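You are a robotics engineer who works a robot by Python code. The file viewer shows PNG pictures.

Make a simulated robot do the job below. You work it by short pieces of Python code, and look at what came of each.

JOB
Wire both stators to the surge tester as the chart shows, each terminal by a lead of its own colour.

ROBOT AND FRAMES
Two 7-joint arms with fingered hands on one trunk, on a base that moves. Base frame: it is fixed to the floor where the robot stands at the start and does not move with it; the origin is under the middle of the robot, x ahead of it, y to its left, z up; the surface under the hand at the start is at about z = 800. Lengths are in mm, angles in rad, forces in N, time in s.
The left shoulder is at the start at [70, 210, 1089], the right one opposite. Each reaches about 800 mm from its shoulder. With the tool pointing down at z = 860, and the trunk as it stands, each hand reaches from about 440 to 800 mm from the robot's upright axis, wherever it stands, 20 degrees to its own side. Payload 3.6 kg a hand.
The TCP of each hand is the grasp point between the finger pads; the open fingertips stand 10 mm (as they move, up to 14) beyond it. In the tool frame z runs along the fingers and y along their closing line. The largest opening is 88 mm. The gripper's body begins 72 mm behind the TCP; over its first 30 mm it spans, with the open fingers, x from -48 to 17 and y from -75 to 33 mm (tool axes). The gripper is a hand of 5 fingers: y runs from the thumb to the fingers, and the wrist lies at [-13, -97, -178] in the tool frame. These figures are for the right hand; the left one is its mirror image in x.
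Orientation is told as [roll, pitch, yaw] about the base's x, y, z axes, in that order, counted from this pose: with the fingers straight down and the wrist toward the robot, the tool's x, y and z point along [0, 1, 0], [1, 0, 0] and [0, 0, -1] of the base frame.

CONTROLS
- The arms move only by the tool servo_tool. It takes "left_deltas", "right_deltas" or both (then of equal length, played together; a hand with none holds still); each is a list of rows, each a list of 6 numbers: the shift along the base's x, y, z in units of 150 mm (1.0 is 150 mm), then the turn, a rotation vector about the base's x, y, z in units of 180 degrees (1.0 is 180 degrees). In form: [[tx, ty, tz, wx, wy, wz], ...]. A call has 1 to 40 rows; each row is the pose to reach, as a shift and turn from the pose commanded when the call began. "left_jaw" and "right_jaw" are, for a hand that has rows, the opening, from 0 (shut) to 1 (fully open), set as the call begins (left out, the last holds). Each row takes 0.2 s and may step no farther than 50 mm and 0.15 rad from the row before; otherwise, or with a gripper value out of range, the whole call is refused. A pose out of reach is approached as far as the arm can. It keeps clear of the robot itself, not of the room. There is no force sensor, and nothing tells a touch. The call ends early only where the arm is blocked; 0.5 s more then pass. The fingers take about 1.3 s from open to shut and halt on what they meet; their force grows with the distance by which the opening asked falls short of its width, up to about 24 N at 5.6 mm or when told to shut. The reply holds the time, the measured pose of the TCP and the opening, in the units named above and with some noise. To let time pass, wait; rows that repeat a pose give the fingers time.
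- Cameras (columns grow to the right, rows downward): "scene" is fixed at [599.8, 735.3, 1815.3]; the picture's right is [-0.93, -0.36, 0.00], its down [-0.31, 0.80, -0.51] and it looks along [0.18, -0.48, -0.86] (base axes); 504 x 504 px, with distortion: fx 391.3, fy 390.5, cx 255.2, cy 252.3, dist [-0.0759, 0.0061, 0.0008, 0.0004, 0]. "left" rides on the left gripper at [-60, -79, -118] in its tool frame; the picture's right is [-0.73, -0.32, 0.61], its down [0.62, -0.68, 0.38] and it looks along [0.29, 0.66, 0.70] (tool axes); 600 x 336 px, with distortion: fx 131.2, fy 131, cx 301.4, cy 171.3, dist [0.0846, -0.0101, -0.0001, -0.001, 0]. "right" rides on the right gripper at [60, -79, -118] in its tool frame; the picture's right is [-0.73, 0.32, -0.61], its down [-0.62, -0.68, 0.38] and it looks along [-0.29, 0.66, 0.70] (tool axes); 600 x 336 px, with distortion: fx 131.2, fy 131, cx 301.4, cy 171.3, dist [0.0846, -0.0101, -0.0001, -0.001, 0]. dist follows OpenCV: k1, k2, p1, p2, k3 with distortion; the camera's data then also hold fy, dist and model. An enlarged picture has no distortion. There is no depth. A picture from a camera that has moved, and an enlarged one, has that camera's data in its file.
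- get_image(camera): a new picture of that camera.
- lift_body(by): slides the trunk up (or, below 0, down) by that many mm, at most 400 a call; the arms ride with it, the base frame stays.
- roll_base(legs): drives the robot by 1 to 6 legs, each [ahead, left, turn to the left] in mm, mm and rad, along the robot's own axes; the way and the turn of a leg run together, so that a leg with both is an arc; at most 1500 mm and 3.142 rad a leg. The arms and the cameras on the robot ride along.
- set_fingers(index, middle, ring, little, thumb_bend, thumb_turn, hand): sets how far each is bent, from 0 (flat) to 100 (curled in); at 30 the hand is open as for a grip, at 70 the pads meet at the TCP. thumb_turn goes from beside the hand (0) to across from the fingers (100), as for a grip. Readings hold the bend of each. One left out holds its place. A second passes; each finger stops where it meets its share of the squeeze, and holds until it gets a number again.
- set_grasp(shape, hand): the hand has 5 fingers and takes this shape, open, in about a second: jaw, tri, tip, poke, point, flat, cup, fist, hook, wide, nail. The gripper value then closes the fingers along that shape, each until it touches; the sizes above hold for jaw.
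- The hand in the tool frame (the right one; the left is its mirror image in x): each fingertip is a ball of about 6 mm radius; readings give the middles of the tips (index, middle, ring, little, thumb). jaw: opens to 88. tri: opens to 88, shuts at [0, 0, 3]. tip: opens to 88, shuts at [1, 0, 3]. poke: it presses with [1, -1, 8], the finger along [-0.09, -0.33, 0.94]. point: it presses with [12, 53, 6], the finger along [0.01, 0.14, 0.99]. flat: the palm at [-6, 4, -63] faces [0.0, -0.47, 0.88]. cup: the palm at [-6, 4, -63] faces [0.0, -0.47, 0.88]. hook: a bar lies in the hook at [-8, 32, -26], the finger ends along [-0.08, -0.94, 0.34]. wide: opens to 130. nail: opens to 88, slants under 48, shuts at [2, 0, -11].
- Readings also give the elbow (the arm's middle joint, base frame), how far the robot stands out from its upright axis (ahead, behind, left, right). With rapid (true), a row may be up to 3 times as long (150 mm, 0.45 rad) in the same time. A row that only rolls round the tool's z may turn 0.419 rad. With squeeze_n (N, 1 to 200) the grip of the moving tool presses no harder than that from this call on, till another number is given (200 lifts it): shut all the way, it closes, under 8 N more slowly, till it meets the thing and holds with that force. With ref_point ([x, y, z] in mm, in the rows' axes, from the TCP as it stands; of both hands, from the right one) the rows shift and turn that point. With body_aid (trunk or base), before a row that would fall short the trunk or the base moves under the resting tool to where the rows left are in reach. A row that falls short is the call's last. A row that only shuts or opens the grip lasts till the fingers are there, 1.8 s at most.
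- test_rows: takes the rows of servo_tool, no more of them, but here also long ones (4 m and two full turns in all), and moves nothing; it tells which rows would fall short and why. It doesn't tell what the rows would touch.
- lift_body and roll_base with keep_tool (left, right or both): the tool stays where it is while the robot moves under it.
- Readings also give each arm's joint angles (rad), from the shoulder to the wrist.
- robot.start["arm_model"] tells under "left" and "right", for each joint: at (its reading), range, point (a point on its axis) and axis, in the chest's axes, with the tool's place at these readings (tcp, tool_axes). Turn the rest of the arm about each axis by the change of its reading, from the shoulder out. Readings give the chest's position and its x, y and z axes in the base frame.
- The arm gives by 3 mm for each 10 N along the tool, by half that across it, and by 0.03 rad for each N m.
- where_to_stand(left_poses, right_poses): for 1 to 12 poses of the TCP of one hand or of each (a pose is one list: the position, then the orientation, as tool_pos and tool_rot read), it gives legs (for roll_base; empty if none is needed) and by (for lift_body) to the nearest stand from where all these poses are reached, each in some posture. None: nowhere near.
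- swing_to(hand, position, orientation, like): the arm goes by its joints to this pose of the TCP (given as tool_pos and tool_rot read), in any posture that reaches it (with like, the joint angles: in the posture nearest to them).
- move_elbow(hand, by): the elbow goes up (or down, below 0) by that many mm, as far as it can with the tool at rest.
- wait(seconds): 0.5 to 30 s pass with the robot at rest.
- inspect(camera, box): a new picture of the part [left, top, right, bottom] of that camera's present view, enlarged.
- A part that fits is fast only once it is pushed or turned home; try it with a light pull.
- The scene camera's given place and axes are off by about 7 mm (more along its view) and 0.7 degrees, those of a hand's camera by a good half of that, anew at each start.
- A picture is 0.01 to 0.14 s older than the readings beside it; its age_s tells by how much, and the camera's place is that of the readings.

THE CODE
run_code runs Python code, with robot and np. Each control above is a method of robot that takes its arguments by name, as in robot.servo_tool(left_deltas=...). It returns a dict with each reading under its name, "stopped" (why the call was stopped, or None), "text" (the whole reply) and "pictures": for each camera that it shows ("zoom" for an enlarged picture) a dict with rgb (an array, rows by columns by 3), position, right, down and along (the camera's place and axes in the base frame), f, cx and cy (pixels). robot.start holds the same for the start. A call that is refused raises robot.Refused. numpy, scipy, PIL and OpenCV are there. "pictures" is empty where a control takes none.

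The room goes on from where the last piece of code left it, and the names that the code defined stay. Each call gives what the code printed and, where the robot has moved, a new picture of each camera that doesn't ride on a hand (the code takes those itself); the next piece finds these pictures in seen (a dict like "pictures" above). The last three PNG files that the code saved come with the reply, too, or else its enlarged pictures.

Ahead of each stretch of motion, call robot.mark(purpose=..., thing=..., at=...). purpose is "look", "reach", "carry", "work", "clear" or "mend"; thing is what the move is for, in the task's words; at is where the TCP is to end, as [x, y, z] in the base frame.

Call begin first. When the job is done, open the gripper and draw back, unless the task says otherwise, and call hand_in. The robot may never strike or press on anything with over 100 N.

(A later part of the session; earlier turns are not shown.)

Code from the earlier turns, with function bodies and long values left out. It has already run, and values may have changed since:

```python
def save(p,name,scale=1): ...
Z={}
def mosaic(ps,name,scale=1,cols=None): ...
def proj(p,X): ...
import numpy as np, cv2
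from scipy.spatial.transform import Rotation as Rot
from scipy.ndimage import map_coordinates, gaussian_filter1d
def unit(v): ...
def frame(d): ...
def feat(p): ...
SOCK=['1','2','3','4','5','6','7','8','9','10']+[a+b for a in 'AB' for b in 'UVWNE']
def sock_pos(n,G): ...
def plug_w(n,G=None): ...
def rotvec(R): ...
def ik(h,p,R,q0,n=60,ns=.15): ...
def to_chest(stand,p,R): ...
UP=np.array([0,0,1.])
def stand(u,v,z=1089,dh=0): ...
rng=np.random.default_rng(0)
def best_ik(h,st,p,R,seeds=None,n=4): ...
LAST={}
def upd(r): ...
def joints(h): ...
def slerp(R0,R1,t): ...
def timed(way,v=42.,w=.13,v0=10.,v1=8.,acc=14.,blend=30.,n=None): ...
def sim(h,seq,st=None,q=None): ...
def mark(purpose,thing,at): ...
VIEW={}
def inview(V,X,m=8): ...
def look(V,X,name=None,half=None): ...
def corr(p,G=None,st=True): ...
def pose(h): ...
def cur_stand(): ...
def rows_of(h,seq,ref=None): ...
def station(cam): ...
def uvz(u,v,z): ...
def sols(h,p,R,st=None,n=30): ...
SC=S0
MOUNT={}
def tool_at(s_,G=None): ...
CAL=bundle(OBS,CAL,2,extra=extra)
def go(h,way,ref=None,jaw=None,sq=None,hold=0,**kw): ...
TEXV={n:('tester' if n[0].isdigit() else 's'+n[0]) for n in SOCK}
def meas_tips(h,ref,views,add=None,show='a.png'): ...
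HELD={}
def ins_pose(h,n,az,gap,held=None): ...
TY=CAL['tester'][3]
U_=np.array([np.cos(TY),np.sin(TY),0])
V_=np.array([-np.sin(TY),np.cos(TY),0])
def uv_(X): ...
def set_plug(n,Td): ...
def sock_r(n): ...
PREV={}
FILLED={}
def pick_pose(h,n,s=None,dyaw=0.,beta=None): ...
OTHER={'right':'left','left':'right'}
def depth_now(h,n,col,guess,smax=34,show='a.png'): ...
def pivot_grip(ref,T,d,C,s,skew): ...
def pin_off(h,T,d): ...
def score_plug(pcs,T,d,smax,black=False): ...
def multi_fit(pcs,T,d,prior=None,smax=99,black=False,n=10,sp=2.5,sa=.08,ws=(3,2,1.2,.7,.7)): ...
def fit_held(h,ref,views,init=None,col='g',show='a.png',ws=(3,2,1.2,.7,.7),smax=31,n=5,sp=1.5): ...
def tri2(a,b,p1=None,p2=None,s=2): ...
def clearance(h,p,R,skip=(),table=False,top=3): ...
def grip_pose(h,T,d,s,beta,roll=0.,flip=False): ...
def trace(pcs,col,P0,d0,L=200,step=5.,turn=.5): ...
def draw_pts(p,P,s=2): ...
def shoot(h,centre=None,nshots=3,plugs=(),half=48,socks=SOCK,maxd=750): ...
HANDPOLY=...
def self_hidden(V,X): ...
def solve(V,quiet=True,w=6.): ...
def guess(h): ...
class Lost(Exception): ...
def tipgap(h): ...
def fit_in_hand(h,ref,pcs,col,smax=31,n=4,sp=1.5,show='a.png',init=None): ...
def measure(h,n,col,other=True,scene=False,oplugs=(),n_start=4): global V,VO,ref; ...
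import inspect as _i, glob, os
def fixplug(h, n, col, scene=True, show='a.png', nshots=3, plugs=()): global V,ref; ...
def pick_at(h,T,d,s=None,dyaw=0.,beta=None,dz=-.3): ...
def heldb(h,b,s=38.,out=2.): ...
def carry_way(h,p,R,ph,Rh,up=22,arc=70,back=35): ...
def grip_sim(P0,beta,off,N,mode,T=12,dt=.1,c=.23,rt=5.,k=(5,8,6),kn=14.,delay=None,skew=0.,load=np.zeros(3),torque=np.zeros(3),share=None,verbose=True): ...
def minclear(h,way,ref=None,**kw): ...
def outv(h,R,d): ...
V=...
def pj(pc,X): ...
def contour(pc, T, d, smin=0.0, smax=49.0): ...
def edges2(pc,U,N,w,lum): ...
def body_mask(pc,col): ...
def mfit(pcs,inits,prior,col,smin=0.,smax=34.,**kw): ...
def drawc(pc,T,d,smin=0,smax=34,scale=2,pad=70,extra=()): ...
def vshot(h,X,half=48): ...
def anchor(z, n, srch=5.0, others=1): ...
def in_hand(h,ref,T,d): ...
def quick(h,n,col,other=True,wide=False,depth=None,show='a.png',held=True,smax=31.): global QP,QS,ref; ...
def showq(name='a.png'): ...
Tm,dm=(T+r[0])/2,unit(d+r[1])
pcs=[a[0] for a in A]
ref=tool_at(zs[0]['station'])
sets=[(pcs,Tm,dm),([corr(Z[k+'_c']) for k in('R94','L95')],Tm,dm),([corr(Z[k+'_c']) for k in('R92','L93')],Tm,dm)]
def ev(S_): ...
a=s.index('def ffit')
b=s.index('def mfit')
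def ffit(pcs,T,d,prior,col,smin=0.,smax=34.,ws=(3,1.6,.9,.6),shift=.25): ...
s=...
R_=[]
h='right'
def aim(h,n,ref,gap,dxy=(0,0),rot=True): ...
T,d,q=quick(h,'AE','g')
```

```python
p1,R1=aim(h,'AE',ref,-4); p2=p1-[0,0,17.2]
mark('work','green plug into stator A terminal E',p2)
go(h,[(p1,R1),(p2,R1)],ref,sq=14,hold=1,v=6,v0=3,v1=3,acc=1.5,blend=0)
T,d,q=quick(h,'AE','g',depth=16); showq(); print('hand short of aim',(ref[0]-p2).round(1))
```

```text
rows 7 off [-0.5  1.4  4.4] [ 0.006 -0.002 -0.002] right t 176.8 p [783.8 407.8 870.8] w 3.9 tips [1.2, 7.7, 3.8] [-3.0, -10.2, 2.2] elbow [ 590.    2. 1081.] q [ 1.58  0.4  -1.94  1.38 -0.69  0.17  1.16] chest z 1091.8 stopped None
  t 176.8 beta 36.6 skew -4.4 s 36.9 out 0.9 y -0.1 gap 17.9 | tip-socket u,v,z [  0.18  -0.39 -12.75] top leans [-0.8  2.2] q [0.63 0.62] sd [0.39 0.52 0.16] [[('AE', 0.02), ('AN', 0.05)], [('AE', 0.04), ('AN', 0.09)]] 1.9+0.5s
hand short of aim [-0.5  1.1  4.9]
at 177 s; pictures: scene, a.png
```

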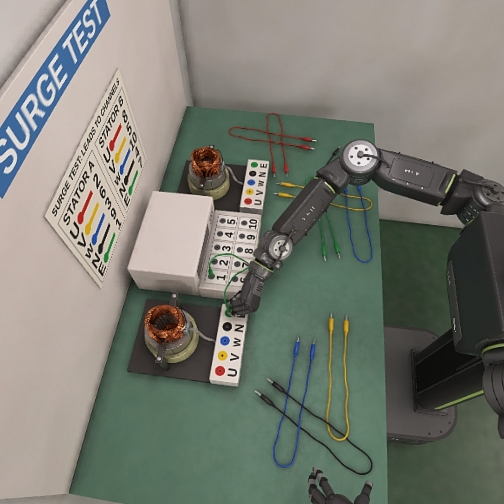

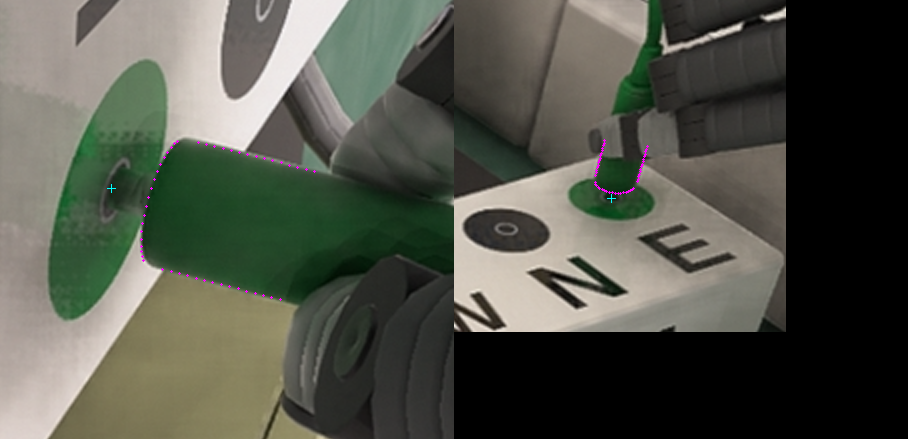

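```python
go(h,[(ref[0]-[0,0,8]-.9*V_,ref[1])],ref,sq=20,hold=1,v=4,v0=3,v1=2)
T,d,q=quick(h,'AE','g',depth=17); showq()
```

```text
rows 4 off [-0.6 -0.6  1.9] [-0.004 -0.003 -0.003] right t 177.8 p [783.4 406.3 864.7] w 2.7 tips [1.2, 7.7, 3.8] [-3.7, -10.1, 1.7] elbow [ 592.    3. 1078.] q [ 1.56  0.4  -1.94  1.37 -0.69  0.17  1.15] chest z 1092.2 stopped None
  t 177.8 beta 30.1 skew -6.1 s 37.4 out 3.2 y 0.8 gap 17.8 | tip-socket u,v,z [ -1.94  -2.15 -20.54] top leans [4.9 6.2] q [0.62 0.47] sd [0.52 0.75 0.1 ] [[('AE', 0.02), ('AN', 0.05)], [('AE', 0.03), ('AN', 0.07)]] 2.0+0.5s
at 178 s; pictures: scene, a.png
```

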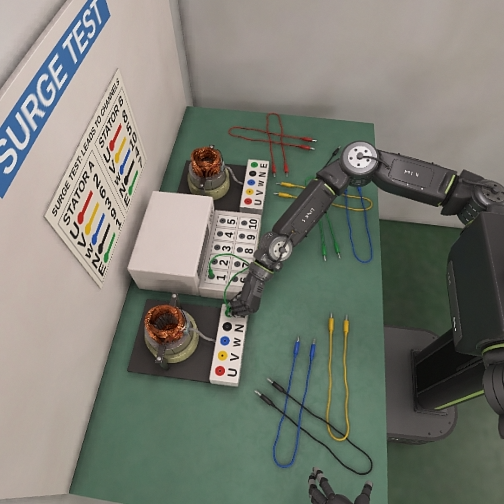

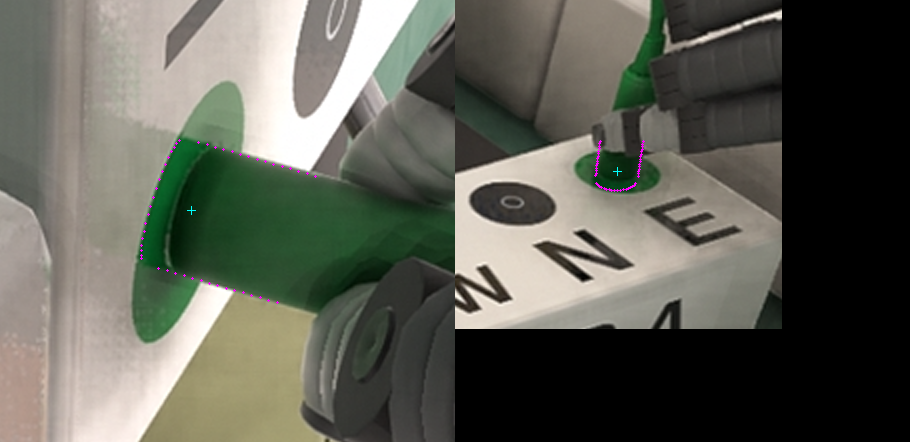

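```python
open('lib18.py','a').write('''
def depth1d(pc,n,lo=4.,hi=18.3):
    S=sock_pos(n,CAL); c=pc['position']-S; a=np.arctan2(c[1],c[0])+np.radians(np.arange(-55,56,4.)); C=np.stack([np.cos(a),np.sin(a),0*a],1); F=feat(pc); D=np.arange(lo-1,hi+1,.05)
    P=pj(pc,S+(CM['rb']-.1)*C[None]+(18-D)[:,None,None]*UP).astype(np.float32); Vv=cv2.remap(F,P[...,0],P[...,1],cv2.INTER_LINEAR,borderMode=cv2.BORDER_REPLICATE); Vv[...,3]*=2
    G=gaussian_filter1d(Vv,3,axis=0,order=1); g=np.linalg.norm(np.median(G,axis=1),axis=1)*20; ok=(D>=lo)&(D<=hi)
    pk=[i for i in range(1,len(D)-1) if ok[i] and g[i]>g[i-1] and g[i]>=g[i+1]]; pk.sort(key=lambda i:-g[i]); return [(round(float(D[i]),2),round(float(g[i]),2)) for i in pk[:3]]
def show_seat(pcs,n,name='a.png',dep=17.7):
    S=sock_pos(n,CAL); ims=[]
    for pc in pcs:
        sc=pc['f']/((S-pc['position'])@pc['along']); u=pj(pc,S+[0,0,8]); up=unit(pj(pc,S+UP)-pj(pc,S)); k=12/sc; A=np.array([[-up[1],up[0]],[-up[0],-up[1]]])*k; M=np.c_[A,np.array([230,230])-A@u]
        I=cv2.warpAffine(pc['rgb'],M,(460,460),flags=cv2.INTER_CUBIC); I=(255*(I/255.)**.7).astype(np.uint8); c=pc['position']-S; a0=np.arctan2(c[1],c[0])
        for a in a0+np.radians([-80,-60,60,80]):
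            w=A@pj(pc,S+[5.8*np.cos(a),5.8*np.sin(a),18-dep])+M[:,2]; cv2.circle(I,(int(round(w[0])),int(round(w[1]))),2,(255,0,255),-1)
        ims.append(I)
    if name: mosaic(ims,name)
    return ims
''');exec(open('lib18.py').read())
print([depth1d(pc,'AE') for pc in QP]); show_seat(QP,'AE'); print([depth1d(corr(Z[k]),'AE') for k in list(Z)[-4:-2]])
```

```text
[[(18.15, 2.68), (17.65, 2.07), (16.6, 0.63)], [(10.2, 0.8), (10.1, 0.79), (10.4, 0.77)]]
[[(12.55, 1.86), (16.65, 0.4), (13.6, 0.34)], [(12.75, 0.46), (12.95, 0.44), (16.65, 0.23)]]
at 178 s; pictures: a.png
```

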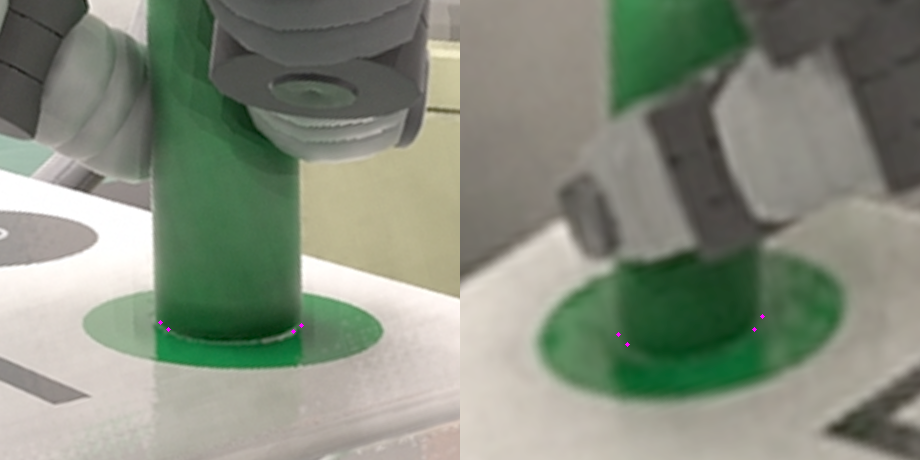

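```python
open('lib18.py','a').write('''
def seat(h,n,name='a.png',other=False):
    global ref,QP
    S=sock_pos(n,CAL); zs=[vshot(h,S+[0,0,14],46)]+([vshot(OTHER[h],S+[0,0,14],46)] if other else []); A=[anchor(z,n) for z in zs]; QP=[a[0] for a in A]; ref=tool_at(zs[0]['station']); PREV[h]=CAL['st:'+zs[0]['station']].copy()
    D=[depth1d(pc,n) for pc in QP]; show_seat(QP,n,name); C=ref[0]+ref[1]@[0,-.5,3.]
    print('  depth',D,[a[1] for a in A],'pinch-socket u,v,z',np.array([(C-S)@U_,(C-S)@V_,(C-S)[2]]).round(1),'gap',round(tipgap(h),1)); return D[0]
''');exec(open('lib18.py').read())
mark('work','light pull on the green plug in stator A terminal E',ref[0]+[0,0,4])
go(h,[(ref[0]+[0,0,11],ref[1])],ref,sq=12,hold=1,v=5,v0=4,v1=2)
seat(h,'AE')
```

```text
rows 4 off [ 1.8 -0.9 -7.5] [-0.009  0.006  0.004] right t 178.9 p [785.2 405.4 868.2] w 2.7 tips [1.2, 7.7, 3.8] [1.0, -9.5, 3.8] elbow [ 594.    2. 1087.] q [ 1.59  0.4  -1.96  1.38 -0.68  0.17  1.17] chest z 1091.4 stopped None
  depth [[(18.25, 2.1), (17.85, 1.43), (17.75, 1.43)]] [[('AE', 0.04), ('AN', 0.05)]] pinch-socket u,v,z [-0.5 -1.  20.5] gap 17.2
at 179 s; pictures: scene, a.png
```

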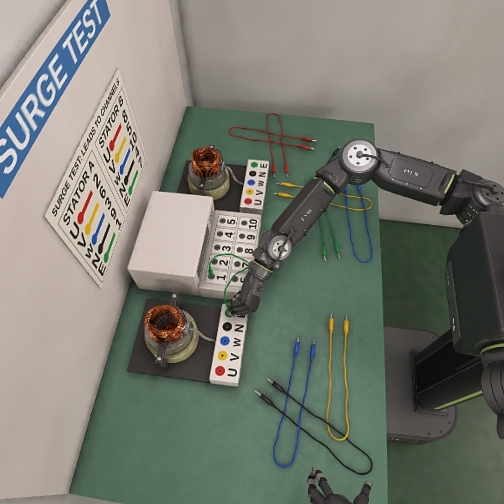

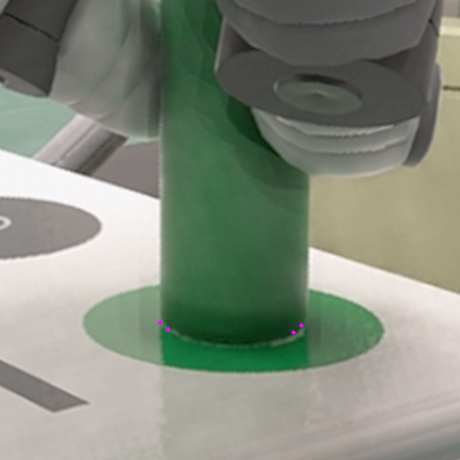

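```python
FILLED['AE']='g'
z=robot.inspect(camera='scene',box=[170,210,300,340])['pictures']['zoom']
VL=station('left'); z2=look(VL,sock_pos('AE',CAL)+[0,-60,50],None,60); mosaic([z,z2],'a.png',1.5)
for n in SOCK: print(n,uv_(sock_pos(n,CAL)).round(0),end='; ')
print()
for k in CAL:
    if k.startswith('pl:'):
        T_,d_=plug_w(k[3:]); print(k[3:],uv_(T_)[:2].round(0),round(np.degrees(np.arctan2(d_[1],d_[0])-TY)),end='; ')
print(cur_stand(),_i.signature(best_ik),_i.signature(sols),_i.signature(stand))
```

```text
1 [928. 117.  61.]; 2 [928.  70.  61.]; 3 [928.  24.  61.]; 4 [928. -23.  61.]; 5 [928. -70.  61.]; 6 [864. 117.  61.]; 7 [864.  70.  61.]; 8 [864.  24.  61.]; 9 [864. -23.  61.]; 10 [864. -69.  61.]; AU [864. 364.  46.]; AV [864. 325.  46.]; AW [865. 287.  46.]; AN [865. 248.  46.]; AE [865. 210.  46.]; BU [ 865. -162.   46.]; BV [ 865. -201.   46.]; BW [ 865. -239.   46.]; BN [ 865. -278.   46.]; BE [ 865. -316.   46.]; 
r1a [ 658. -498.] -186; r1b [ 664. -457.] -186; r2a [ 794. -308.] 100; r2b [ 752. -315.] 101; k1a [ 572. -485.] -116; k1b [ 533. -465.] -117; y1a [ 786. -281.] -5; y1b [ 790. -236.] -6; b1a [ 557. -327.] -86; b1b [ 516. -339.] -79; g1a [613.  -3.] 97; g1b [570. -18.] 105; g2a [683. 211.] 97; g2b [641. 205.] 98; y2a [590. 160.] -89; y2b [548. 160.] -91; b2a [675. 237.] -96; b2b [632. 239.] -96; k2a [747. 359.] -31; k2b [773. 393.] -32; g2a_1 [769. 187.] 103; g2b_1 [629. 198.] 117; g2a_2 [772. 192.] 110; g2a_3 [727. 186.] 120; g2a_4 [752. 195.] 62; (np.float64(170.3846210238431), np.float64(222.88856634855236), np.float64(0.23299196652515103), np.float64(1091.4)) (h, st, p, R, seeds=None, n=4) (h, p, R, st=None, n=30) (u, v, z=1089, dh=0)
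at 179 s; pictures: a.png
```

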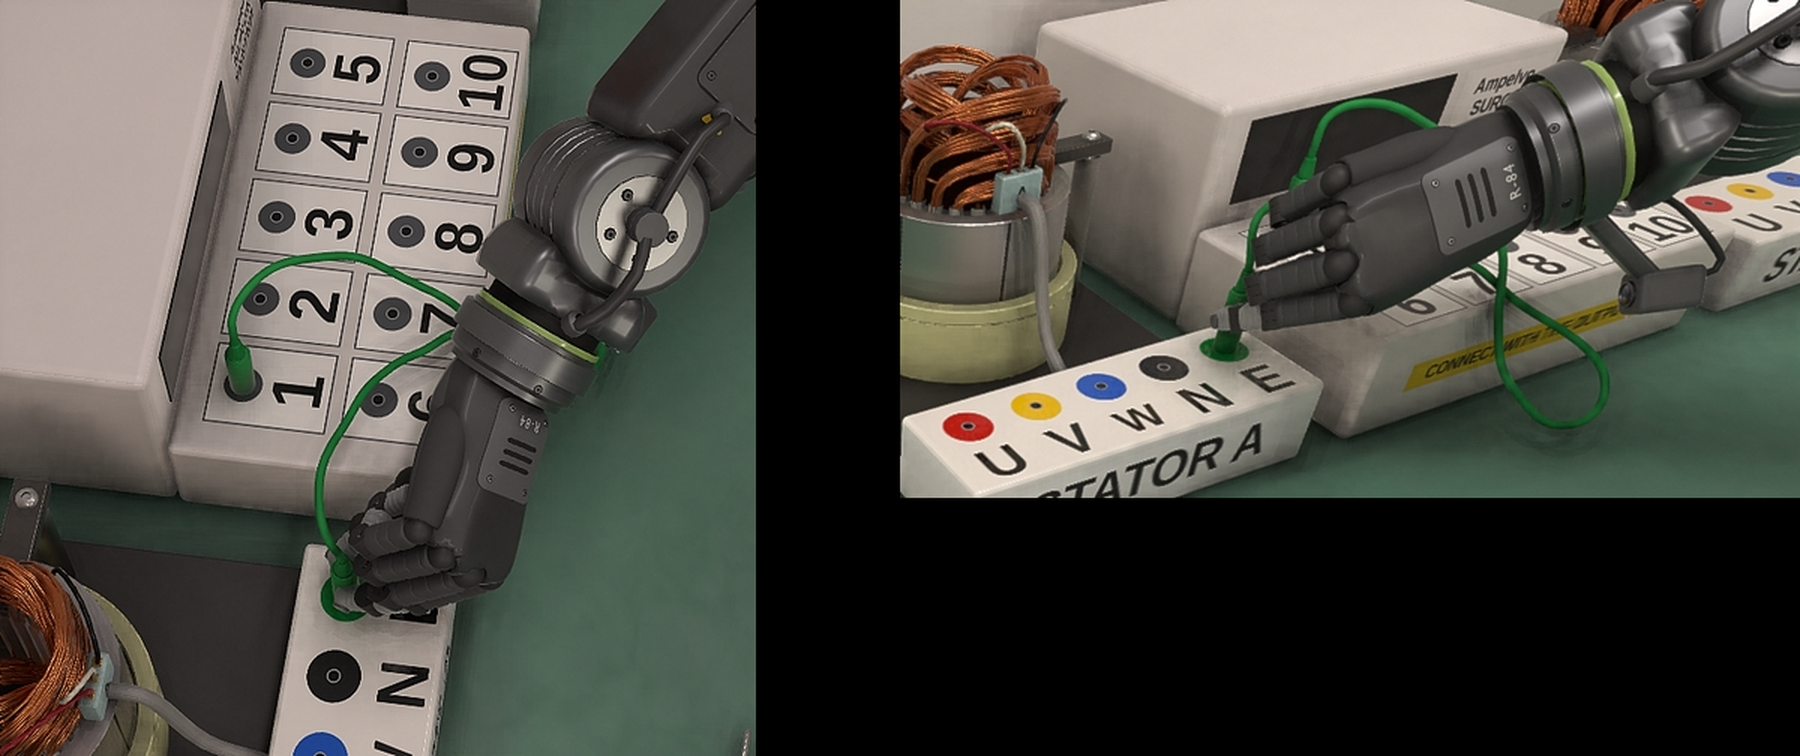

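```python
st=cur_stand(); r=best_ik('left',st,*pick_pose('left','b2a')); print(r)
def ikm(h,st,p,R,q0=None):
    q,e,m,P=ik(h,*to_chest(st,p,R),joints(h) if q0 is None else q0,60,.15); return q,e,m
for n in('b2a','b2b','y2a','y2b','k2a','k2b'):
    q,e,m=ikm('left',st,*pick_pose('left',n)); print(n,round(e,1),round(m,2),q.round(2))
qb=ikm('left',st,*pick_pose('left','b2a'))[0]
for n in('2','3','4','5','6','9','AW','AV','AN','AU'):
    o=[]
    for az in(-30,-15,0,15,30):
        p,R=ins_pose('left',n,az,-17.7,heldb('left',38,40,1)); q,e,m=ikm('left',st,p,R,qb); c=clearance('left',p,R,top=1)[0]; o.append('%d:%s/%.0f'%(az,'%.2f'%m if e<1 else 'X%.0f'%e,c[0]))
    print(n,*o)
```

```text
(np.float64(0.4021006975381529), array([ 0.31989365,  0.83118565, -0.5939465 ,  2.1111693 ,  0.8754661 , -0.88923976,  0.94859218]), array([[  67.3       ,  142.5       ,    0.3       ],
       [  67.31315957,  210.49999659,    0.28296696],
       [  86.97646034,  278.38222826,  -58.55424258],
       [ 159.51622563,  425.98896823, -199.71543685],
       [ 241.65157546,  373.23459758, -197.31737829],
       [ 375.57664135,  233.85388828, -154.23426554],
       [ 405.81229921,  203.16856048, -188.36483324]]))
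b2a 0.0 0.4 [ 1.19  1.08 -1.67  2.11  0.65 -0.48  1.6 ]
b2b 0.0 0.25 [ 1.17  1.16 -1.72  2.26  0.47 -0.52  1.76]
y2a 0.0 0.09 [ 1.12  0.9  -1.78  2.42  0.11 -0.98  2.18]
y2b 11.8 0.0 [ 1.08  0.92 -1.84  2.51  0.01 -1.04  2.2 ]
k2a 33.4 0.0 [ 1.35  0.97 -1.91  2.24  0.24 -1.41  2.83]
k2b 0.0 0.09 [ 1.26  1.06 -1.77  2.15  0.24 -1.33  2.69]
2 -30:X1/-4 -15:0.38/1 0:0.17/7 15:0.39/15 30:0.26/14
3 -30:X21/14 -15:0.23/15 0:0.00/15 15:0.21/15 30:0.01/14
4 -30:X41/14 -15:X58/15 0:X34/15 15:X107/15 30:X281/14
5 -30:X109/14 -15:X151/15 0:X203/15 15:X271/15 30:X322/14
6 -30:0.49/15 -15:0.36/15 0:0.63/15 15:0.66/15 30:0.41/15
9 -30:0.28/15 -15:0.21/15 0:0.29/15 15:0.20/15 30:0.03/15
AW -30:0.55/15 -15:0.36/15 0:0.42/15 15:0.73/15 30:0.56/15
AV -30:0.57/15 -15:0.36/15 0:0.34/15 15:0.71/15 30:0.63/15
AN -30:0.53/13 -15:0.36/9 0:0.49/4 15:0.75/-1 30:0.51/-7
AU -30:0.55/15 -15:0.39/15 0:0.26/15 15:0.68/15 30:0.70/15
at 179 s; pictures: none, as the robot has not moved
```

```python
open('lib18.py','a').write('''
def cam_of(h,p,R):
    W={k:v for k,v in VIEW[h].items() if k in('rgb','f','fy','cx','cy','dist','model','cam')}; m,Rm=MOUNT[h]; Rc=R@Rm; W.update(position=p+R@m,right=Rc[:,0],down=Rc[:,1],along=Rc[:,2]); return W
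def sees(h,p,R,X):
    W=cam_of(h,p,R); e=X-W['position']
    if not inview(W,X,22): return 'out'
    u=proj(W,X); u=u if h=='right' else np.array([602-u[0],u[1]])
    if cv2.pointPolygonTest(HANDPOLY,(float(u[0]),float(u[1])),True)>-14: return 'hid'
    return 'd%.0f hd%.0f el%.0f'%(np.linalg.norm(e),np.degrees(np.arctan2(e@V_,e@U_)),np.degrees(np.arcsin(-e[2]/np.linalg.norm(e))))
def uvh(u,v,hh): return uvz(u,v,CAL['zt'][0]+hh)
''');exec(open('lib18.py').read())
p0,R0=ref; Rr=pick_pose('right','r2b')[1]; tg=[sock_pos('3',CAL),sock_pos('AW',CAL),pick_pose('left','b2a')[0]]
for t in(.5,.75,1):
    R=slerp(R0,Rr,t)
    for P in((720,-40,110),(760,-100,110),(700,-120,90)):
        p=uvh(*P); q,e,m=ikm('right',st,p,R); print(t,P,'cam',uv_(cam_of('right',p,R)['position']).round(0),round(e),round(m,2),[sees('right',p,R,X) for X in tg],clearance('right',p,R,table=True,top=1))
```

```text
0.5 (720, -40, 110) cam [ 599. -101.  182.] 0 0.34 ['hid', 'd490 hd56 el16', 'd423 hd78 el24'] [(93.6, 'ttip', 'table')]
0.5 (760, -100, 110) cam [ 639. -161.  182.] 0 0.67 ['hid', 'd520 hd63 el15', 'd472 hd85 el21'] [(64.8, 'itip', 'panel')]
0.5 (700, -120, 90) cam [ 579. -181.  162.] 0 0.64 ['hid', 'd561 hd59 el12', 'd493 hd78 el18'] [(73.6, 'ttip', 'table')]
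0.75 (720, -40, 110) cam [616. -85. 214.] 0 0.07 ['hid', 'd478 hd56 el21', 'd419 hd80 el29'] [(90.3, 'itip', 'panel')]
0.75 (760, -100, 110) cam [ 656. -145.  214.] 0 0.43 ['d355 hd32 el26', 'd508 hd64 el19', 'd468 hd87 el26'] [(59.8, 'itip', 'panel')]
0.75 (700, -120, 90) cam [ 596. -165.  194.] 0 0.48 ['hid', 'd546 hd59 el16', 'd485 hd79 el22'] [(75.6, 'ttip', 'table')]
1 (720, -40, 110) cam [648. -82. 239.] 79 0.0 ['d349 hd21 el31', 'd470 hd60 el24', 'd426 hd85 el32'] [(79.3, 'lpip', 'panel')]
1 (760, -100, 110) cam [ 688. -142.  239.] 0 0.07 ['d342 hd35 el31', 'd503 hd68 el23', 'd477 hd91 el29'] [(54.7, 'itip', 'panel')]
1 (700, -120, 90) cam [ 628. -162.  219.] 16 0.0 ['d387 hd32 el24', 'd536 hd62 el19', 'd488 hd83 el25'] [(80.9, 'ttip', 'table')]
at 179 s; pictures: none, as the robot has not moved
```

```python
open('lib18.py','a').write('''
def go2(ways,refs=None,jaws=None,hold=1,sq=None,lead=None,test_only=False,**kw):
    refs={h:(refs or {}).get(h) or guess(h) for h in ways}; lead=lead or {}
    seqs={h:timed([refs[h]]+w,**kw) for h,w in ways.items()}; n=max(len(s)+lead.get(h,0) for h,s in seqs.items())
    seqs={h:[refs[h]]*lead.get(h,0)+timed([refs[h]]+w,n=n-lead.get(h,0),**kw) for h,w in ways.items()}; n=max(map(len,seqs.values()))+hold; seqs={h:s+[s[-1]]*(n-len(s)) for h,s in seqs.items()}
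    a={h+'_deltas':rows_of(h,s,refs[h]) for h,s in seqs.items()}; t=robot.test_rows(**a)['text']
    if test_only or not t.startswith('every'):
        print(n,'rows',t.split('\\n')[0][:300],{h:{k:np.round(v,2).tolist() for k,v in sim(h,s).items()} for h,s in seqs.items()}); return None
    for h,j in (jaws or {}).items(): a[h+'_jaw']=float(j)
    if sq: a['squeeze_n']=sq
    r=upd(robot.servo_tool(**a))
    for h,s in seqs.items(): print(n,'rows',h,'t',LAST['time_s'],'off',(guess(h)[0]-s[-1][0]).round(1),'q',joints(h).round(2),'gap',round(tipgap(h),1),LAST['stopped'] or '')
    return r
def heading(R): return unit(np.r_[R[:2,2],0])
''');exec(open('lib18.py').read())
Ro=slerp(R0,Rr,.85); po=uvh(750,-110,110); f=heading(R0)
wr=[(p0-6*f-[0,0,1],R0),(p0-45*f+[0,0,12],R0),(uvh(745,90,135),slerp(R0,Ro,.35)),(po,Ro)]
pl,Rl=pick_pose('left','b2a'); pL=guess('left')[0]
wl=[(pl+[0,0,55]+.12*(pL-pl)*[1,1,0],Rl),(pl+[0,0,11],Rl)]
print(minclear('right',wr,ref,skip=('AE',),table=True))
go2({'right':wr,'left':wl},{'right':ref},test_only=True,v0=5,v1=4)
```

```text
((14.3, 'ttip', 'blkA', 0), 36)
20 rows every row is in reach {'right': {'err': 4.0, 'margin': 0.0, 'end': 0.14, 'elbow_min': 1086, 'q': [2.09, 1.19, -2.43, 1.67, -0.46, 0.52, 2.55]}, 'left': {'err': 0.0, 'margin': 0.26, 'end': 0.38, 'elbow_min': 1028, 'q': [1.18, 1.09, -1.63, 2.13, 0.71, -0.5, 1.56]}}
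at 179 s; pictures: scene
```

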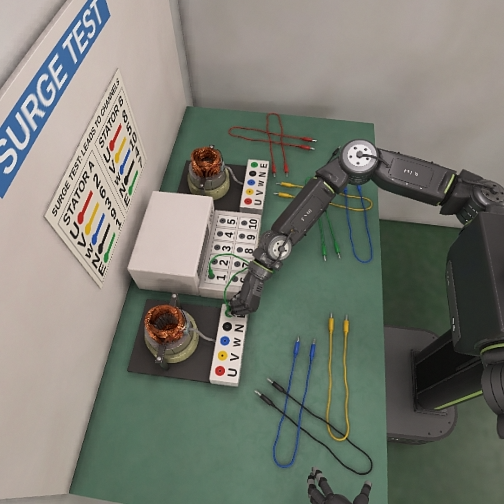

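```python
mark('clear','green plug in stator A terminal E',po)
go('right',[(p0+[0,0,.01],R0)],ref,jaw=.27)
upd(robot.set_grasp(shape='tip',hand='left'))
mark('reach','blue lead, first plug',pl)
go2({'right':wr,'left':wl},{'right':ref},jaws={'left':.24},v0=6,v1=4)
HELD.pop('right',None)
VIEW['left']=station('left')
T,d=fixplug('left','b2a','b',scene=True,plugs=('b2b','y2a'))
```

```text
rows 1 off [0.1 1.  1.5] [ 0.  0. -0.] right t 180.5 p [785.3 406.4 869.7] w 25.4 tips [0.5, 18.4, 2.8] [0.6, -19.3, 1.9] elbow [ 594.    2. 1087.] q [ 1.59  0.4  -1.96  1.38 -0.68  0.17  1.17] chest z 1091.6 stopped None
20 rows right t 186.4 off [-0.8  0.1  2.2] q [ 2.18  1.19 -2.5   1.71 -0.44  0.49  2.55] gap 37.7 
20 rows left t 186.4 off [-1.5 -2.8  0.5] q [ 1.43  1.08 -1.92  2.14  0.56 -0.43  1.78] gap 32.9 
  locate: true-reading [ 0.9 -0.6 -0.7] [-0.0002  0.0008  0.0005] sd [0.09 0.09 0.14] res 0.4 1.0   L110 saw 1 10 2 4 5 6 7 9 AE AN AU AV AW BN BV BW b2b y2a
  lying b2a moved [ 0.1 -0.   0. ] mid z -0.45 dyaw -0.1 slope 0.014 (1.09, [(0.3, 73, 91), (0.5, 87, 98)])
at 186 s; pictures: scene, a.png
```

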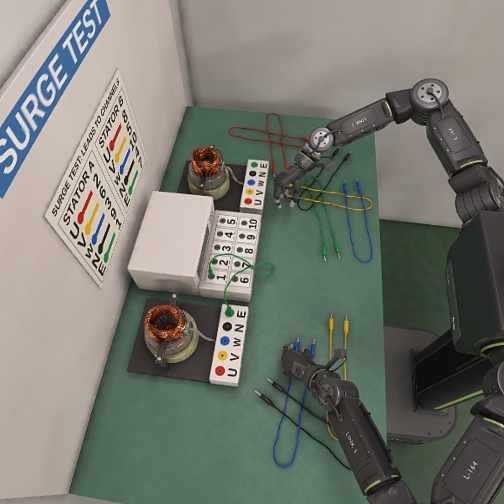

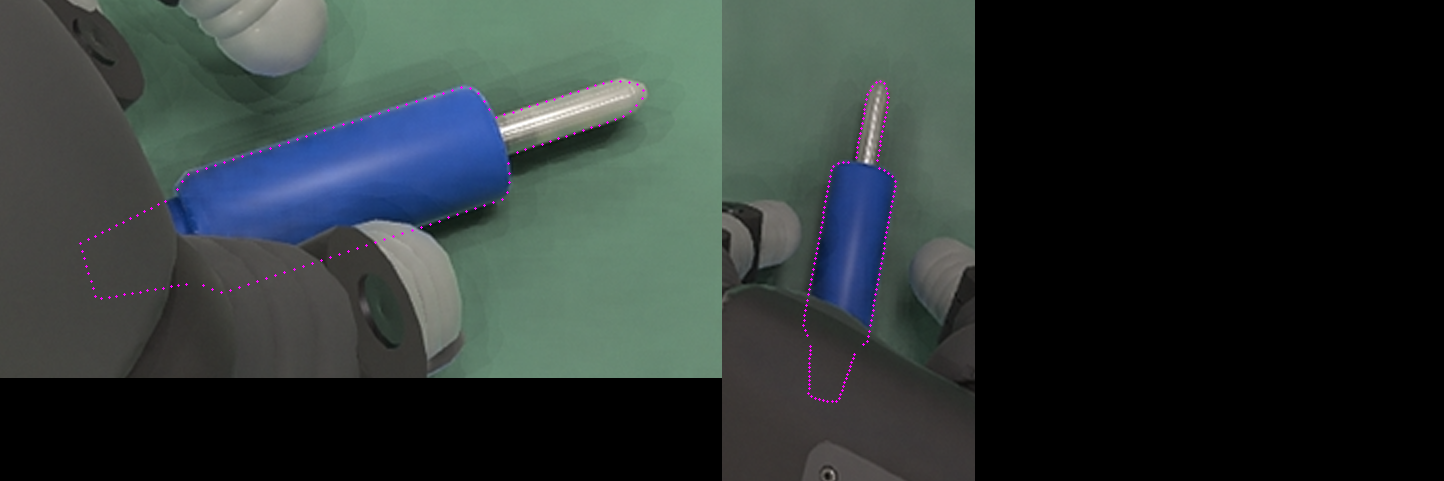

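```python
VO=shoot('right',ref[0],3,('y2a','b2b'),half=45); solve(VO,False); print()
o=meas_tips('left',ref,[V,VO,SC],show='b.png')
pc=corr(Z[VO['main']]); u=pj(pc,ref[0]-[0,0,5]).astype(int); save({'rgb':pc['rgb'][max(0,u[1]-70):u[1]+50,u[0]-90:u[0]+90]},'a.png',6)
print('TCP above mat',ref[0][2]-CAL['zt'][0],LAST['left_fingertips'])
```

```text
locate: true-reading [ 1.7 -1.  -2.7] [-0.0007 -0.0024  0.0019] sd [0.36 0.18 0.21] res 0.3 1.1   R111 saw 1 2 3 4 6 7 8 9 AE AN AU AV AW b2b y2a

0 tool [ 4.  15.7  3.8] read [-0.3, 16.3, 2.8] [0.6, 0.2, 0.6] above table 15.6
4 tool [  3.8 -17.3   2.8] read [0.0, -16.6, 1.7] [0.4, 0.4] above table 16.5
TCP above mat 21.086207666934797 [[-0.3, 16.3, 2.8], [6.8, -2.8, -39.6], [21.6, -5.8, -44.8], [30.3, -6.3, -51.9], [0.0, -16.6, 1.7]]
at 186 s; pictures: b.png, a.png
```

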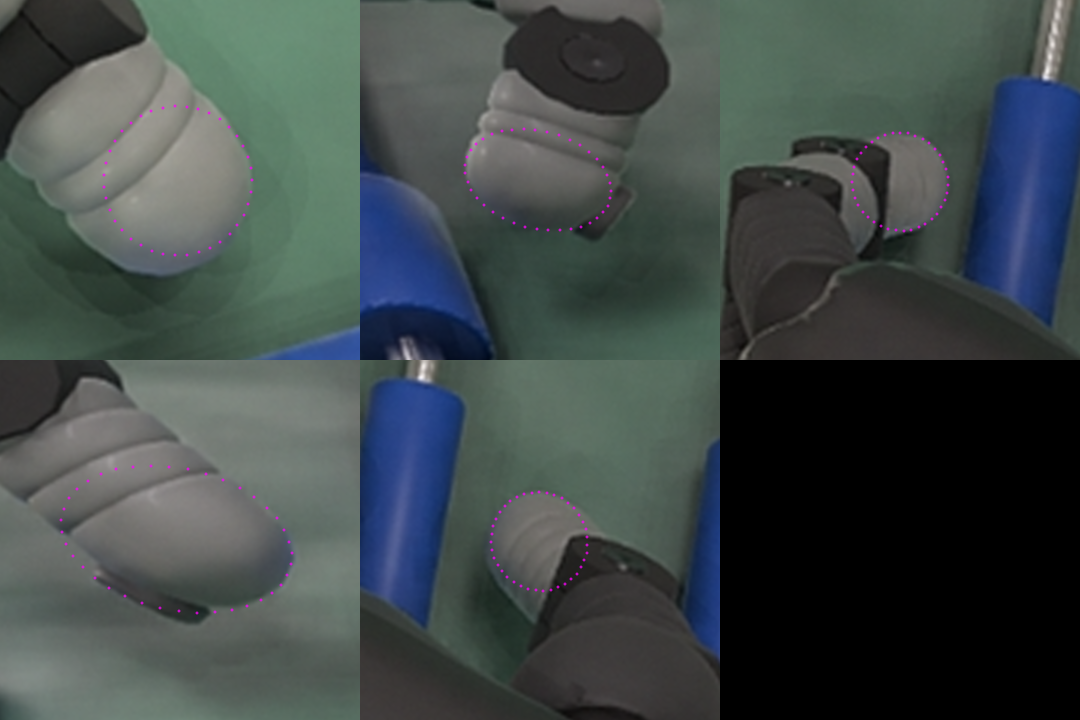

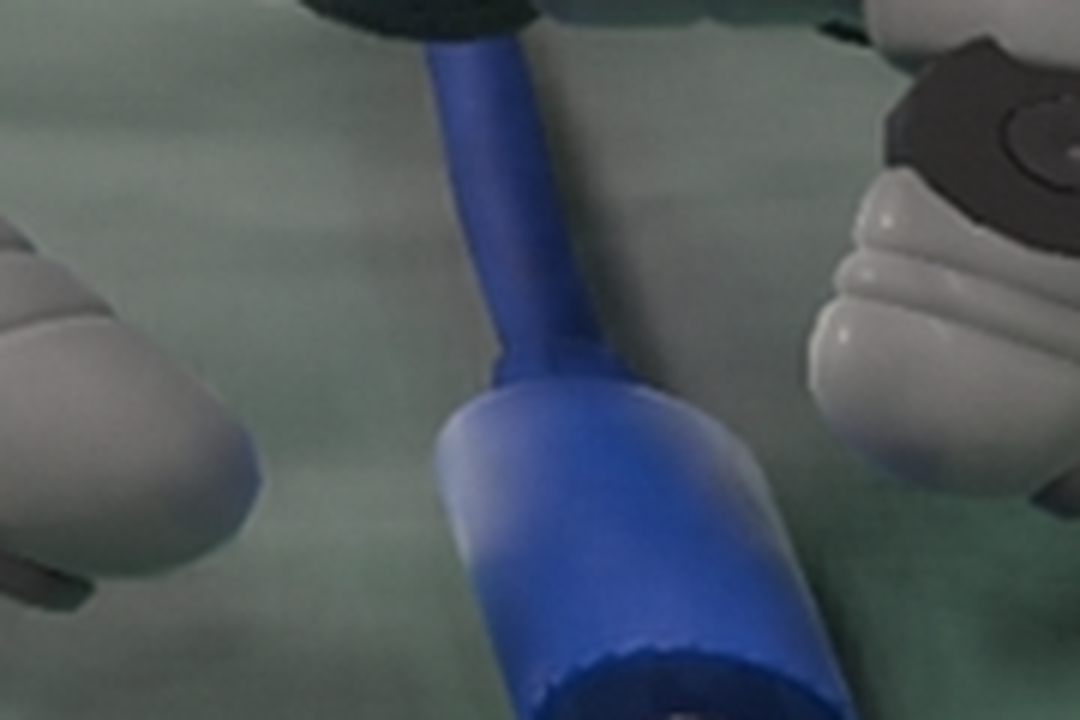

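```python
def shift_mount(h,D,V):
    m,Rm=MOUNT[h]; CAL[h][:3]-=Rm.T@D; w=V['tool'][1]@D; CAL['st:'+V['station']][:3]+=w; PREV[h]=CAL['st:'+V['station']].copy(); return tool_at(V['station'])
print({k:Z[k]['cam'] for k in set(TEXV.values())},CAL['left'].round(4),CAL['right'].round(4))
c0=corr(V)['position']; ref=shift_mount('left',np.array([4.,-.3,1.]),V); print(corr(V)['position']-c0)
o=meas_tips('left',ref,[V,VO,SC],show='b.png')
```

```text
{'sB': 'scene', 'tester': 'scene', 'sA': 'scene'} [-2.8499  1.8434  0.4181 -0.0025 -0.0039  0.0014 -0.0003] [ 5.1604  2.8606 -1.4716 -0.0022 -0.0013 -0.0008  0.0008]
[0.00654995 0.00211533 0.00033049]
0 tool [ 0.5 16.4  2.4] read [-0.3, 16.3, 2.8] [0.2, 0.4, 0.2] above table 15.6
4 tool [  0.7 -17.2   1.5] read [0.0, -16.6, 1.7] [0.2, 0.2] above table 16.2
at 186 s; pictures: b.png
```

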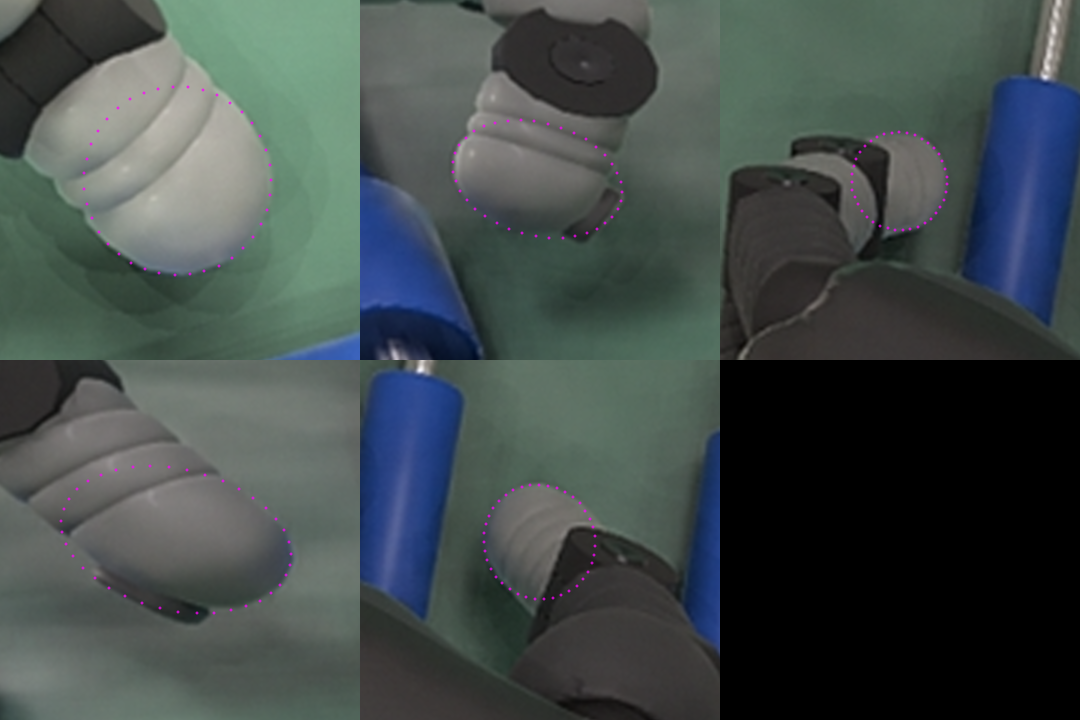

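```python
h='left'; ref=shift_mount(h,np.array([.25,-.3,-.5]),V); print('TCP above mat',ref[0][2]-CAL['zt'][0])
pp,Rp=pick_at(h,T,d,s=39); pp[2]=ref[0][2]-9.6; print((pp-ref[0]).round(1),rotvec(Rp@ref[1].T).round(3),pp[2]-CAL['zt'][0])
z0=pose(h)[0][2]
go(h,[(pp,Rp)],ref,hold=2,v=5,v0=4,v1=1.5); print('reading sank',z0-pose(h)[0][2])
set_plug('b2a',(T,d)); T,d=fixplug(h,'b2a','b',scene=False,plugs=('b2b',),show=None); print('TCP above mat',ref[0][2]-CAL['zt'][0])
VO=shoot('right',ref[0],3,('y2a','b2b'),half=45); solve(VO,False); print()
o=meas_tips(h,ref,[V,VO,SC],show='b.png'); print(in_hand(h,ref,T,d)[2])
pc=corr(Z[VO['main']]); u=pj(pc,ref[0]-[0,0,3]).astype(int); save({'rgb':pc['rgb'][max(0,u[1]-70):u[1]+60,max(0,u[0]-150):u[0]+150]},'a.png',4)
```

```text
TCP above mat 18.024452486159134
[ 1.   3.3 -9.6] [-0.001  0.     0.007] 8.424452486159112
rows 5 off [0.4 0.6 1.1] [-0.002  0.003  0.   ] left t 187.6 p [594.7 429.2 809.5] w 21.9 tips [-0.3, 16.3, 2.8] [-0.7, -17.2, 2.2] elbow [ 288.  723. 1058.] q [ 1.39  1.07 -1.9   2.13  0.54 -0.42  1.79] chest z 1092.4 stopped None
reading sank 8.5
  locate: true-reading [-1.2  1.2 -3.3] [ 0.0011 -0.0011  0.0006] sd [0.13 0.1  0.24] res 0.3 1.0   L112 saw 1 10 2 4 5 6 7 8 9 AN AU AV AW BV BW b2b
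  lying b2a moved [-0.6 -0.   1.2] mid z 0.26 dyaw -0.4 slope 0.026 (0.67, [(0.26, 90, 111)])
TCP above mat 9.974167841536428
  locate: true-reading [ 1.4 -0.8 -2.7] [-0.0017 -0.0016  0.0018] sd [0.36 0.18 0.21] res 0.3 1.1   R113 saw 1 2 3 4 6 7 8 9 AE AN AU AV AW b2b y2a

0 tool [ 0.2 16.8  3. ] read [-0.3, 16.3, 2.8] [0.4, 0.6, 0.1] above table 7.5
4 tool [ -0.1 -16.9   2.3] read [-0.7, -17.2, 2.2] [0.1, 0.1] above table 8.3
{'beta': 37.5, 'skew': -0.4, 's': 38.5, 'out': 1.5, 'y': -0.1, 'gap': 33.5}
at 188 s; pictures: scene, b.png, a.png
```

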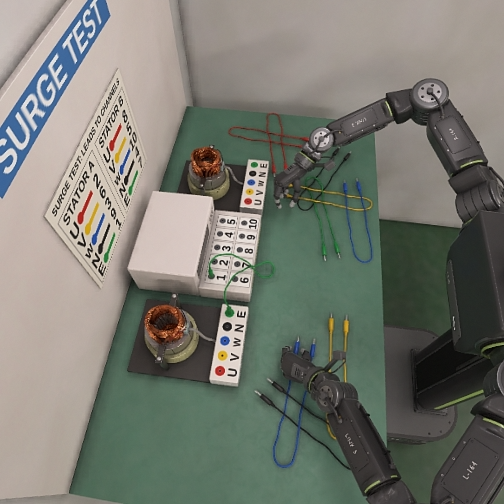

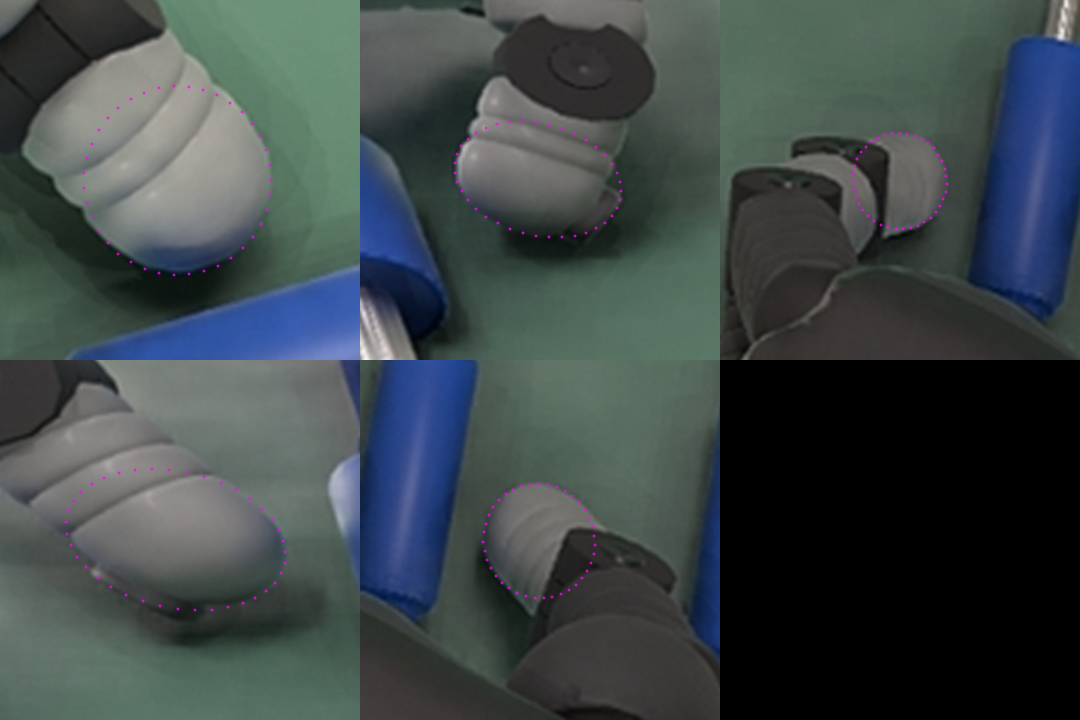

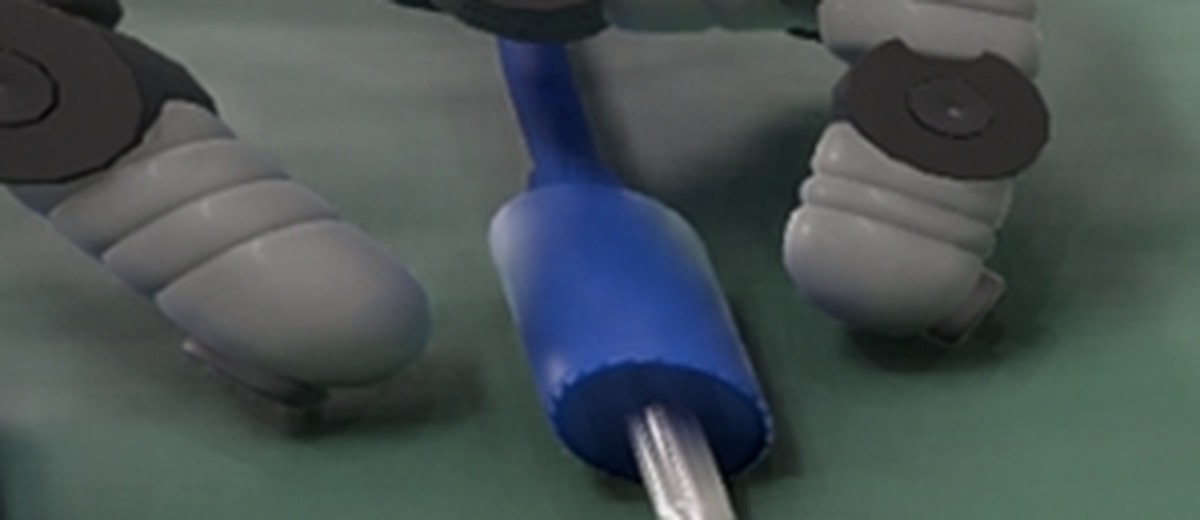

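```python
HELD[h]=heldb(h,35,38.5,2.4); ph,Rh=ins_pose(h,'3',12,8); pg,Rg=ref
wc=[(pg+[0,0,24],slerp(Rg,Rh,.03)),(uvh(725,165,115),slerp(Rg,Rh,.55)),(uvh(850,28,142),slerp(Rg,Rh,.96)),(ph+[0,0,16]-6*heading(Rh),Rh),(ph,Rh)]
print(minclear(h,wc,ref),uv_(ph)); go2({h:wc},{h:ref},test_only=True,v=44,w=.135,v0=7,acc=12,v1=3)
print([sees('right',*guess('right'),sock_pos('3',CAL)+[0,0,z]) for z in(0,30)])
```

```text
((20.7, 'itip', 'tback', 41), 42) [923.7  22.4 109.2]
21 rows every row is in reach {'left': {'err': 0.0, 'margin': 0.25, 'end': 0.26, 'elbow_min': 1059, 'q': [1.54, -0.15, -1.84, 0.84, 0.78, -0.49, -0.07]}}
['d368 hd33 el27', 'd355 hd33 el23']
at 188 s; pictures: scene
```

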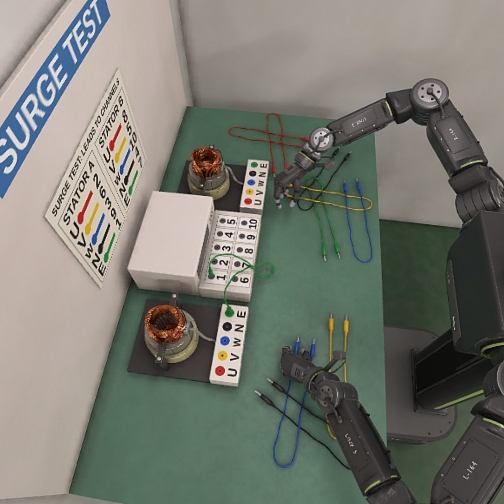

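```python
open('lib18.py','a').write('''
def held_on_mat(h,col,T,d,other=True):
    zs=[vshot(h,T-22*d)]+([vshot(OTHER[h],T-22*d)] if other else []); pcs=[corr(z) for z in zs]; rf=tool_at(zs[0]['station']); p,R=rf; C=p+R@[0,-.4,3.]; z=CAL['zt'][0]+6.05
    T1,d1,q,sd=mfit(pcs,[(T+rng.normal(0,1.2,3)*(i>0)*[1,1,0],d) for i in range(4)],lambda a,b:np.r_[(a-T)/5,(b-d)/.08,(a[2]-34*b[2]-z)/.7],col,0,32,shift=.8)
    print('  on mat',in_hand(h,rf,T1,d1)[2],np.round(q,2),'TCP',round(p[2]-CAL['zt'][0],1)); return rf,T1,d1,pcs
''');exec(open('lib18.py').read())
go(h,[(ref[0]+[0,0,.6],ref[1])],ref,jaw=0,sq=6); print('gap',tipgap(h))
rf,T1,d1,pcs=held_on_mat(h,'b',T,d); mosaic([drawc(pc,T1,d1) for pc in pcs],'b.png')
```

```text
rows 1 off [-1.8 -0.8  0.7] [-0.001 -0.002  0.002] left t 188.4 p [592.9 428.4 810.8] w 10.1 tips [-1.1, 10.8, 2.9] [-1.5, -11.4, 2.8] elbow [ 289.  725. 1052.] q [ 1.39  1.08 -1.9   2.13  0.53 -0.43  1.79] chest z 1092.3 stopped None
gap 22.200000000000003
  on mat {'beta': 39.9, 'skew': 0.1, 's': 38.2, 'out': 0.9, 'y': 0.3, 'gap': 22.2} [0.78 0.52] TCP 9.9
at 189 s; pictures: scene, b.png
```

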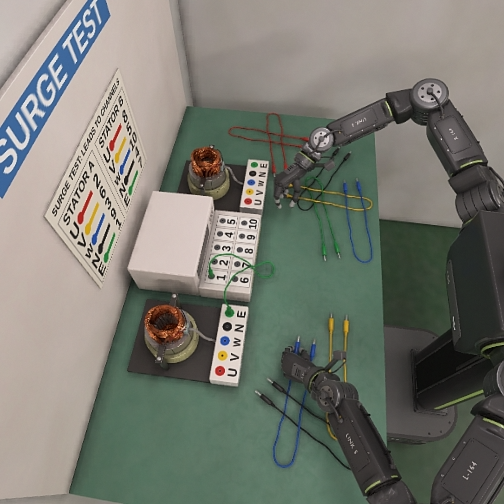

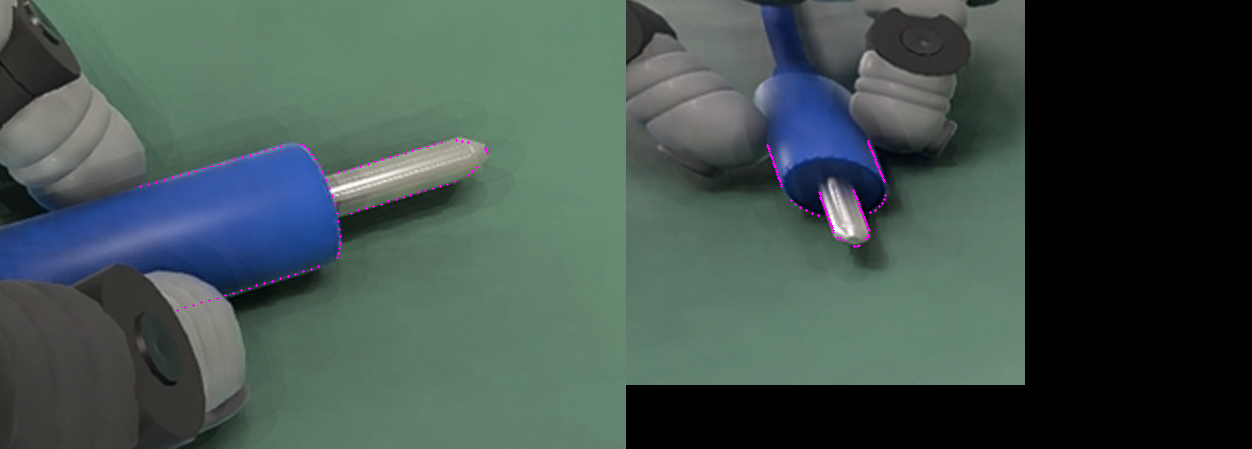

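```python
mark('carry','blue lead, first plug, to channel 3',ph-[0,0,26])
go2({h:wc},{h:ref},sq=5,v=44,w=.135,v0=7,acc=12,v1=3)
try: T,d,q=quick(h,'3','b',wide=True); showq()
except Lost as e: print('LOST',e)
print(LAST[h+'_fingertips'])
```

```text
21 rows left t 193.4 off [-0.3 -2.4 -2.4] q [ 1.58 -0.13 -1.88  0.88  0.78 -0.49 -0.01] gap 6.3 
LOST pinch is empty
[[-0.5, 1.7, 2.8], [7.2, -3.3, -46.4], [21.2, -4.3, -54.0], [30.9, -4.7, -58.3], [-0.4, -4.6, 2.8]]
at 193 s; pictures: scene
```

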